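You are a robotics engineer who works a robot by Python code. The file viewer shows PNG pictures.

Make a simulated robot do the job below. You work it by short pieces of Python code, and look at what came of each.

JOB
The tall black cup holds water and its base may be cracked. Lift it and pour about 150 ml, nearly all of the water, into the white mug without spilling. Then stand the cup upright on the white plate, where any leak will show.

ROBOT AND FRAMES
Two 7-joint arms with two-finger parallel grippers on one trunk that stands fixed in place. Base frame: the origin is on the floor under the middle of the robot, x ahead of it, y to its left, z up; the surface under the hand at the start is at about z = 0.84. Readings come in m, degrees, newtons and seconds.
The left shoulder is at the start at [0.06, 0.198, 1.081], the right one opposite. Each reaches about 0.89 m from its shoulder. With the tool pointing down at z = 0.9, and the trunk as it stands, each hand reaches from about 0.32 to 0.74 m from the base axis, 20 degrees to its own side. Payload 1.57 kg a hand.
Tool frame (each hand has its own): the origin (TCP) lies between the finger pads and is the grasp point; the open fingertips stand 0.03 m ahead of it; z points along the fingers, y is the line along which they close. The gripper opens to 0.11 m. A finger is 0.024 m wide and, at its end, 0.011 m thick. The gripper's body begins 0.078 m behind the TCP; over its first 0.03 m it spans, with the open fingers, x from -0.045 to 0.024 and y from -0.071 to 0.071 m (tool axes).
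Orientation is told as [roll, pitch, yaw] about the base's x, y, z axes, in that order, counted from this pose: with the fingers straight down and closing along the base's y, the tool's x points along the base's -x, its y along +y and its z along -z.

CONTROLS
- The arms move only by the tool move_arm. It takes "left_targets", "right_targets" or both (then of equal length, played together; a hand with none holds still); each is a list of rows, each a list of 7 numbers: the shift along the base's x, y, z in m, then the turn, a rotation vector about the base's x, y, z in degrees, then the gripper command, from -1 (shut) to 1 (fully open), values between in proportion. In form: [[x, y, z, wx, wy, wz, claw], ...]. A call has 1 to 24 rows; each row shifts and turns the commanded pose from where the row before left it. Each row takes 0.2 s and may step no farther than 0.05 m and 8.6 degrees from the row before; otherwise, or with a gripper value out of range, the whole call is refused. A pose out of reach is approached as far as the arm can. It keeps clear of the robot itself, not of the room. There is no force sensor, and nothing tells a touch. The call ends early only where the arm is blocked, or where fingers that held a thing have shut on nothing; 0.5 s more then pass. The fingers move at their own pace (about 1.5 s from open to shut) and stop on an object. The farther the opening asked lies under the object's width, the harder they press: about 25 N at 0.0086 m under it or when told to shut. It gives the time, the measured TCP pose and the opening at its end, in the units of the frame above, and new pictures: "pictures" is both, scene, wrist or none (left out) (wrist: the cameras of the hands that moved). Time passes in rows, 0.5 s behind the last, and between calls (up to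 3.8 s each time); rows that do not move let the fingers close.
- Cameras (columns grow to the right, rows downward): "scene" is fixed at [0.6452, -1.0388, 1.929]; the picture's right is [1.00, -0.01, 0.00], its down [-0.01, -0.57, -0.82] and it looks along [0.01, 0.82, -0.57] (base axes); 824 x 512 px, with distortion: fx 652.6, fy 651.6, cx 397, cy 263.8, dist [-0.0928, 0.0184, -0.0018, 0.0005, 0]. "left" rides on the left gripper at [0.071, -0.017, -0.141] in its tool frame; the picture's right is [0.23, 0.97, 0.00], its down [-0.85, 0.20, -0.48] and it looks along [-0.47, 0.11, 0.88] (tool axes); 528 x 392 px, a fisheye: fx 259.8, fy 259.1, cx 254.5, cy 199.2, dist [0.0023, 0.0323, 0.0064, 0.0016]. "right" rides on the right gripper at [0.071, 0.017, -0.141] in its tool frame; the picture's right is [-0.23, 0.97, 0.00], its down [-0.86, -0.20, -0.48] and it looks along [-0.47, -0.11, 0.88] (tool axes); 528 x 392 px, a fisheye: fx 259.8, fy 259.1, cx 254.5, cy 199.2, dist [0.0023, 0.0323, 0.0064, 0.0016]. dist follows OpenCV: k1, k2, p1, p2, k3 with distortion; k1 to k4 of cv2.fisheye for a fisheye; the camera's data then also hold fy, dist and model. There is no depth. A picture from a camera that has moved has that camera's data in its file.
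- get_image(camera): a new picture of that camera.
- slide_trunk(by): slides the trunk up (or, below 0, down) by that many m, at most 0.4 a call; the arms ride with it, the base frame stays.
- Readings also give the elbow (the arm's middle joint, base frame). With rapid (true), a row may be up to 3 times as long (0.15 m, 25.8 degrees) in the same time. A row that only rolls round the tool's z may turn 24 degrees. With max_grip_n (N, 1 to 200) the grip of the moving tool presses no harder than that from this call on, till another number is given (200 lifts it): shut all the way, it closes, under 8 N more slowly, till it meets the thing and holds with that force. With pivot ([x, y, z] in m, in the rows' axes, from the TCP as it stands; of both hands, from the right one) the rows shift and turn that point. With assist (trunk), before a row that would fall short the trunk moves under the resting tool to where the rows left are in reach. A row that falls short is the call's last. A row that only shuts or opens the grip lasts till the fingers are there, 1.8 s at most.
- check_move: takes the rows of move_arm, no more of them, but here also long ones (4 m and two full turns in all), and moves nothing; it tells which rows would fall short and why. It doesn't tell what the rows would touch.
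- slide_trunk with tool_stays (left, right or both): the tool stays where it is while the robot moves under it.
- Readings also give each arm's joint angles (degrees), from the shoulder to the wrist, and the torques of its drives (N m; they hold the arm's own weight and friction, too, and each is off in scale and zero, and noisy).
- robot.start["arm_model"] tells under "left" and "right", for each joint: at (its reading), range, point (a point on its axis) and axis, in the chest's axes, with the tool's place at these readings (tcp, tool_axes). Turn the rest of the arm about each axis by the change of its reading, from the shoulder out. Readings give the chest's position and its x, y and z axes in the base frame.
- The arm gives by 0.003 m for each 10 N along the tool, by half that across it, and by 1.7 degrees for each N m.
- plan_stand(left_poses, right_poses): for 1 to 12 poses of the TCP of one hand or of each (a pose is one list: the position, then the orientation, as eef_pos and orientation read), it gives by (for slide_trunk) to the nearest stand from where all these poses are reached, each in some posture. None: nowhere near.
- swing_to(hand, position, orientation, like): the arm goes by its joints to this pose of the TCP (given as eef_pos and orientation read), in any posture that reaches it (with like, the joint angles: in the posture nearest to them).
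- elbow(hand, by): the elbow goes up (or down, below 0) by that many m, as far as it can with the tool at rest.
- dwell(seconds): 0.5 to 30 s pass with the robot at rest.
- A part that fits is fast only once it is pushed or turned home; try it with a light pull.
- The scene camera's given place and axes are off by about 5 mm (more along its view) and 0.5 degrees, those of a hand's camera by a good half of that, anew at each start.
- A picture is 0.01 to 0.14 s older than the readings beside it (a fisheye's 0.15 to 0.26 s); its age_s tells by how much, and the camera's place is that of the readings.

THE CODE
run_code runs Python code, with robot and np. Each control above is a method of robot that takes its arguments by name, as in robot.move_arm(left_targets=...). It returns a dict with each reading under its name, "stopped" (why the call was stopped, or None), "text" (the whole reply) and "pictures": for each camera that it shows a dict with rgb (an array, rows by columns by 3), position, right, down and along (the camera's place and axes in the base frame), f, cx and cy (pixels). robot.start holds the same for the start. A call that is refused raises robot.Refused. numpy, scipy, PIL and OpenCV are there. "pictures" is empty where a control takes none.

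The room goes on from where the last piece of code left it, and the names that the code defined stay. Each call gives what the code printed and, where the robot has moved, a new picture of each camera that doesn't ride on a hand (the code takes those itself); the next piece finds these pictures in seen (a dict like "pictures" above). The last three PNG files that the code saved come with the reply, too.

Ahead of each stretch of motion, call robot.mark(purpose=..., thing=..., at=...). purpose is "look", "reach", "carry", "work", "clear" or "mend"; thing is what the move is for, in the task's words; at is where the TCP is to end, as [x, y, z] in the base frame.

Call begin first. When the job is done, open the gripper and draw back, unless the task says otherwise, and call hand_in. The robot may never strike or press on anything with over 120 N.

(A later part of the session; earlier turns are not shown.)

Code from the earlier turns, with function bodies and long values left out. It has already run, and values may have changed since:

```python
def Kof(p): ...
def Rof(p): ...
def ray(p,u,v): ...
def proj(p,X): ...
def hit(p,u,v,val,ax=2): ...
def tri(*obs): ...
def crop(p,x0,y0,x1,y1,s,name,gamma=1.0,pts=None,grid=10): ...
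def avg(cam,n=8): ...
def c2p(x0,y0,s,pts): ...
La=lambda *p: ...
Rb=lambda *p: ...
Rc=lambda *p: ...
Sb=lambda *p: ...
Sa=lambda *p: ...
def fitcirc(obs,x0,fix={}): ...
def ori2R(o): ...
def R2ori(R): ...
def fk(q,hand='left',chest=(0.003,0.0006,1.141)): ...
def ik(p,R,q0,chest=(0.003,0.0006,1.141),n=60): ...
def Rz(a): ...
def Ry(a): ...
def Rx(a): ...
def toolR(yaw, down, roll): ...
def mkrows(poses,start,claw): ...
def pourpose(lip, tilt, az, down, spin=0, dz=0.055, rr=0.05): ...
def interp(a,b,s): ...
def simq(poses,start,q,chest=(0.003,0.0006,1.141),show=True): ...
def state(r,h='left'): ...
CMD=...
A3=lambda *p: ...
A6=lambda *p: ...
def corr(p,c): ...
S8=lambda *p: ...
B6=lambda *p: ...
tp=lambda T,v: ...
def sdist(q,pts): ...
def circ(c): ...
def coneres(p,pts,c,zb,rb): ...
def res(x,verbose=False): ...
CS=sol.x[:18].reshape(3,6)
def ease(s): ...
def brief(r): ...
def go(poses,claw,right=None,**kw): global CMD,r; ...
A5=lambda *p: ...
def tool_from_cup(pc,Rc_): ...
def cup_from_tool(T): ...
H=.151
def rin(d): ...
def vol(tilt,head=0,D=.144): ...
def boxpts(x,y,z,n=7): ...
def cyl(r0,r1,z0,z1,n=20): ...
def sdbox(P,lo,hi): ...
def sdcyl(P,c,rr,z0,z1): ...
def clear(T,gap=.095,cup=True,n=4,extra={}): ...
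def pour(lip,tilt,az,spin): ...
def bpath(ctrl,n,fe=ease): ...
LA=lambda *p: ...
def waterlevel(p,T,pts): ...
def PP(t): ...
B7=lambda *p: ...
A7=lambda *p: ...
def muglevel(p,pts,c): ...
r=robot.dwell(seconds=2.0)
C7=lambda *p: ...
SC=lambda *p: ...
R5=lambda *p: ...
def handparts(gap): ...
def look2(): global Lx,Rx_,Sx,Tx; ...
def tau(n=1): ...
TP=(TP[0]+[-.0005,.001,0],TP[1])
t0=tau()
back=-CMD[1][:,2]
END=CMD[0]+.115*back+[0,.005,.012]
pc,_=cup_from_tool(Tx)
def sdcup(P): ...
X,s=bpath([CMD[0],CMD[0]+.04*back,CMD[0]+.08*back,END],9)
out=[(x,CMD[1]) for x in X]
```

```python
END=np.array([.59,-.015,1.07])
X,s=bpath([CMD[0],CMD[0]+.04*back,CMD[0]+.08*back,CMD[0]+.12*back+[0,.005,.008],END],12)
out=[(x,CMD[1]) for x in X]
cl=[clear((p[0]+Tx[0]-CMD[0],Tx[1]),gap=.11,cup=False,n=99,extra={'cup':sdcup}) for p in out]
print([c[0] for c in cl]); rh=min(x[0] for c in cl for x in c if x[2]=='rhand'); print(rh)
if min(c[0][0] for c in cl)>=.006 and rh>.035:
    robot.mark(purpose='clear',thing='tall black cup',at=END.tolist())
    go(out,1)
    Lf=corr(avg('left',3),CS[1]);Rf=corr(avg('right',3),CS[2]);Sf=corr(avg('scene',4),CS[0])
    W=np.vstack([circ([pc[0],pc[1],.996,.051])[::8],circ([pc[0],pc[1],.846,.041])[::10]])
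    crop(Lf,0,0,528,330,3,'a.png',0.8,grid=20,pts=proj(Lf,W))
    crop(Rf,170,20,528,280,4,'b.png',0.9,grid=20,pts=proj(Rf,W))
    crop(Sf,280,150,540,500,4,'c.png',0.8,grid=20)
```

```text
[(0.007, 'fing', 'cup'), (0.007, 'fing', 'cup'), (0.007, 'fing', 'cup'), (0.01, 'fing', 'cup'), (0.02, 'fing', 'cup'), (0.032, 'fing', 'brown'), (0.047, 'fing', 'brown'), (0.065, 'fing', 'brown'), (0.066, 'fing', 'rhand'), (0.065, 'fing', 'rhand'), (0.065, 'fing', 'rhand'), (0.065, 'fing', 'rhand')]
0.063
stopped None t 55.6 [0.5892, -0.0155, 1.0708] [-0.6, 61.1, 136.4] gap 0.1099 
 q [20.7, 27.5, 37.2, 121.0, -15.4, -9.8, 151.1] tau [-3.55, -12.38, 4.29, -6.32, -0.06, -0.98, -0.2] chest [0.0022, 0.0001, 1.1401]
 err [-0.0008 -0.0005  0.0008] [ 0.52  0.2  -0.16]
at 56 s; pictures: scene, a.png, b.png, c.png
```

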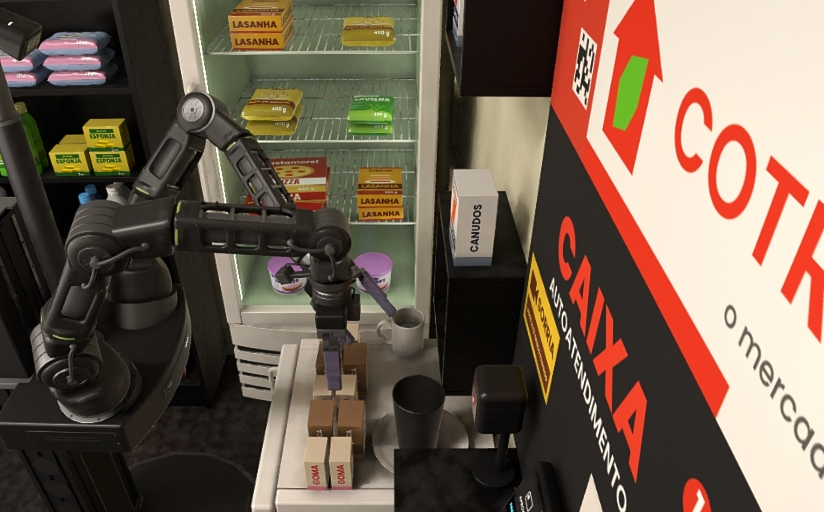

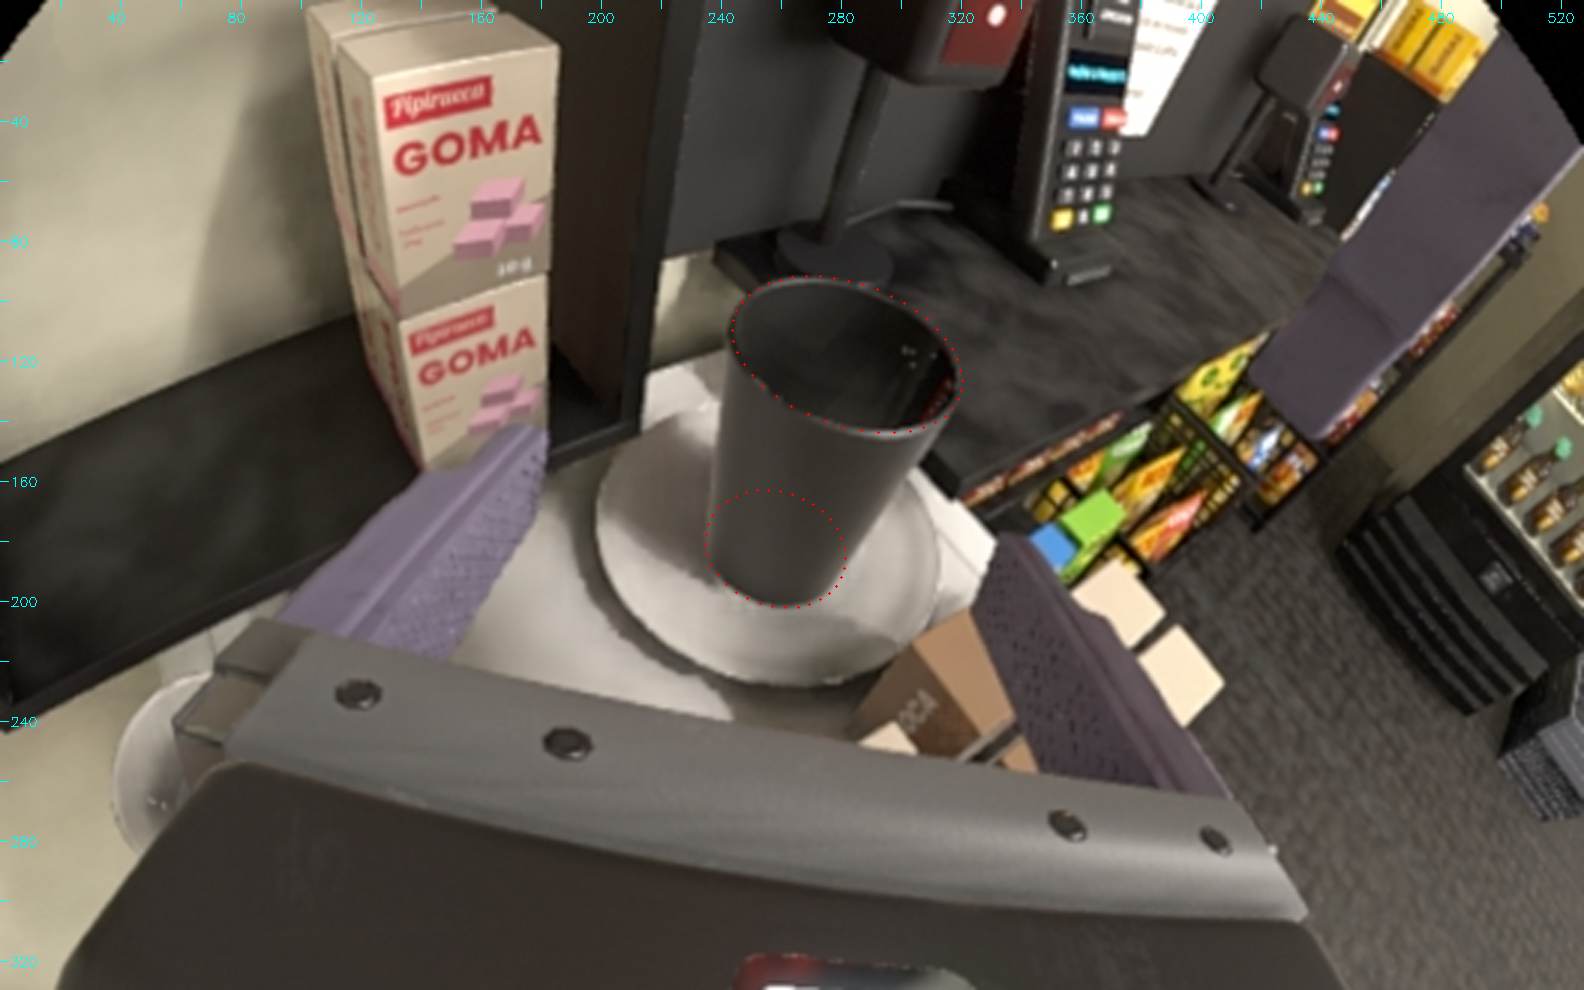

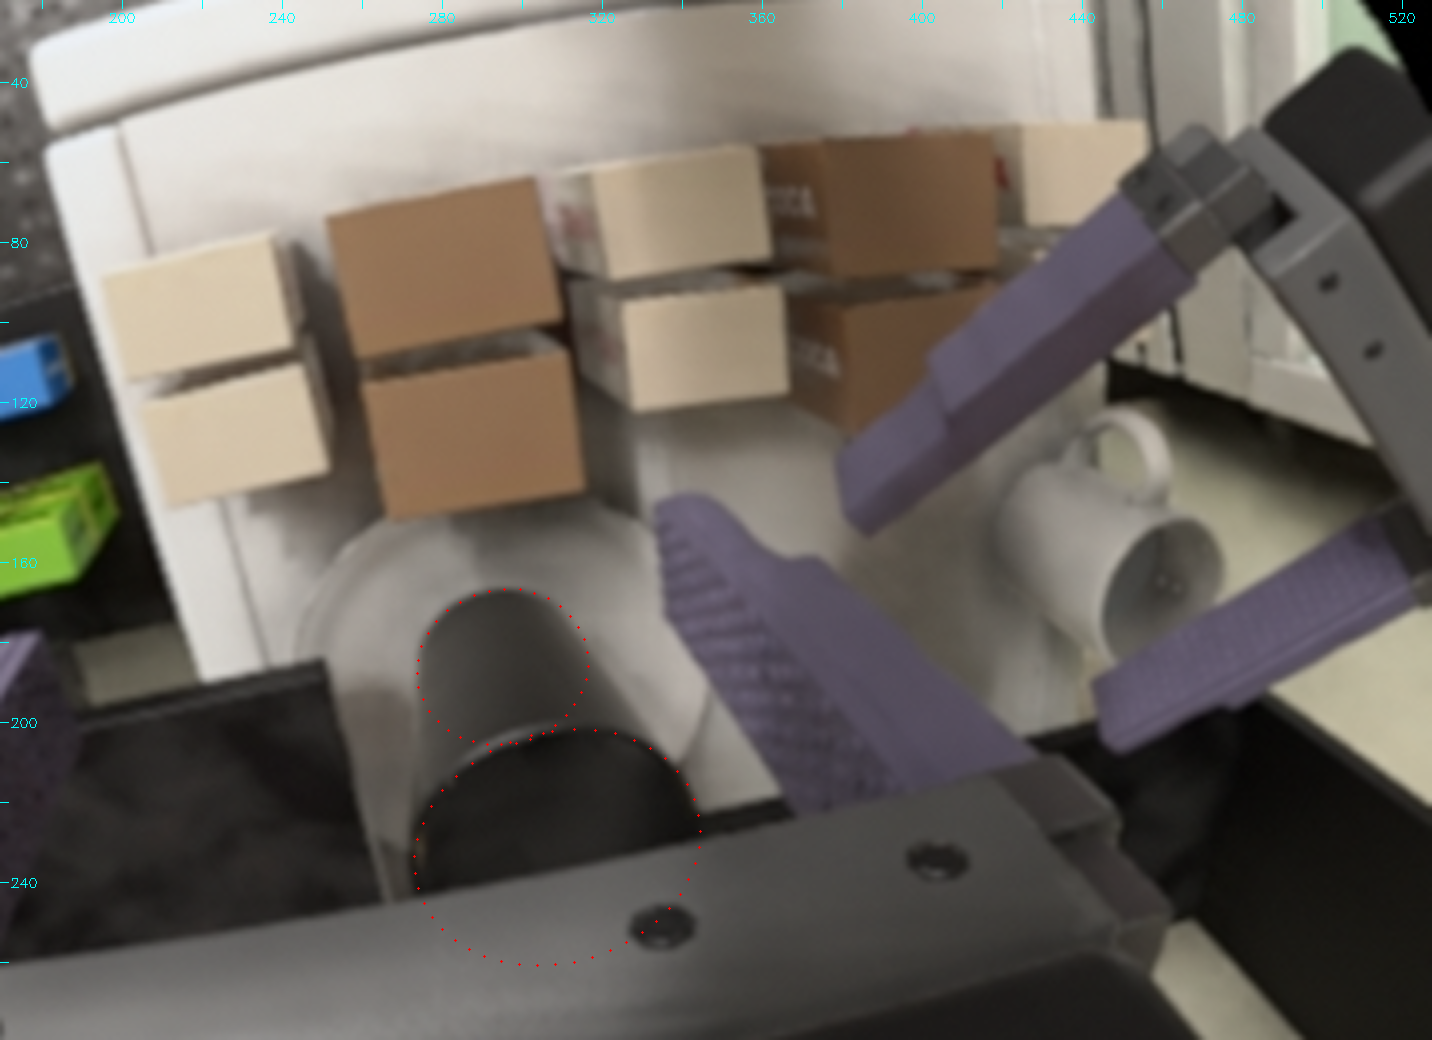

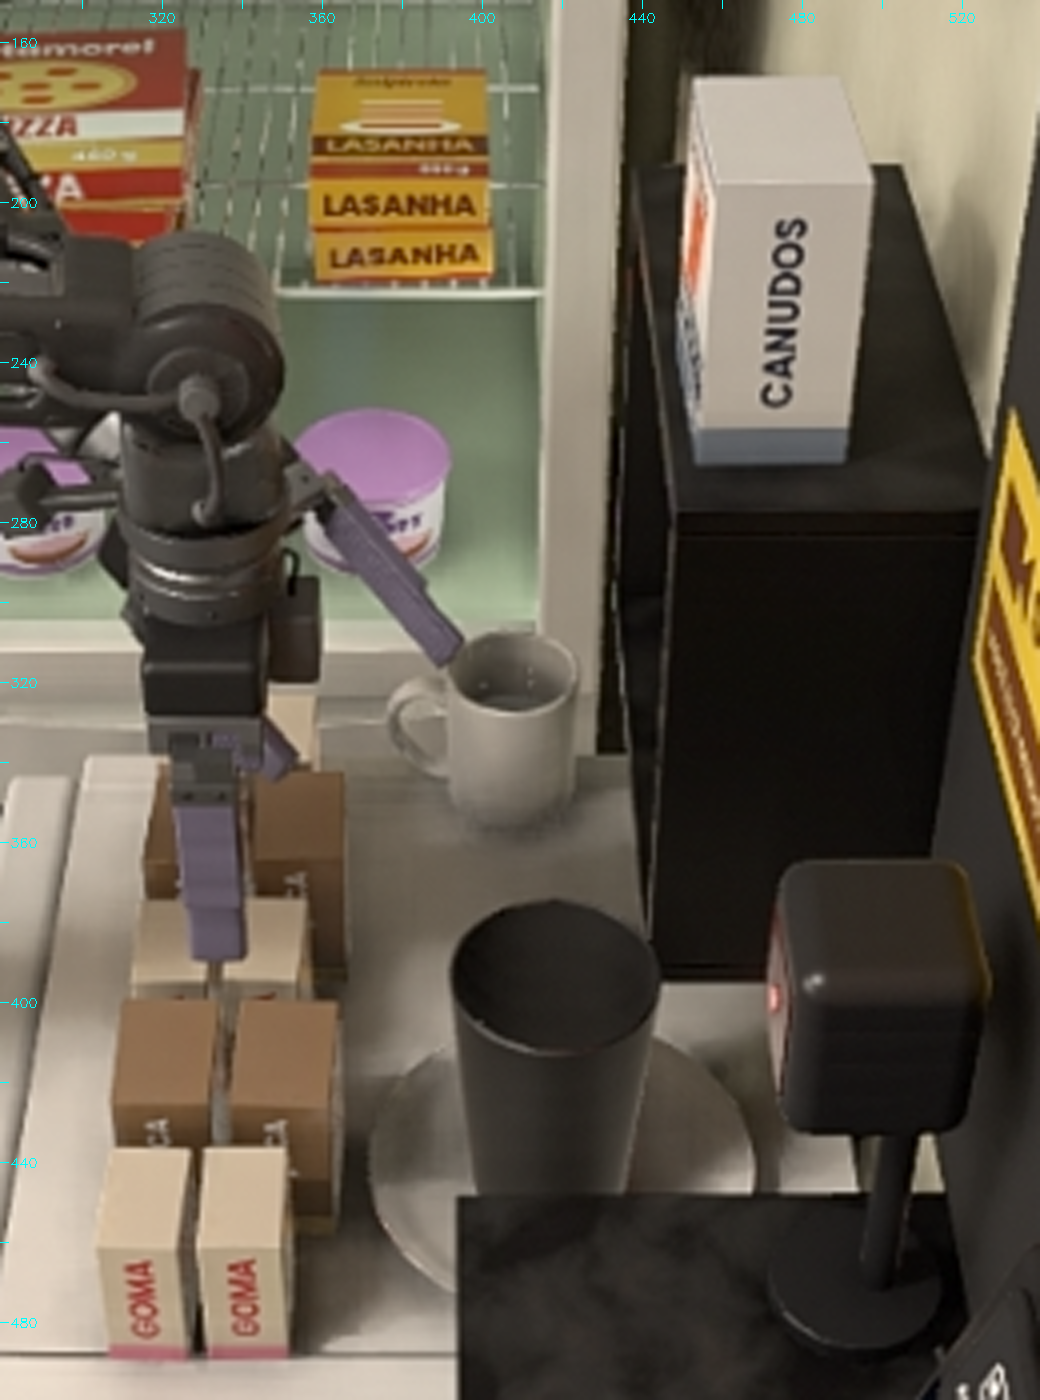

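Request:
hand_in()

```text
Handed in.
```

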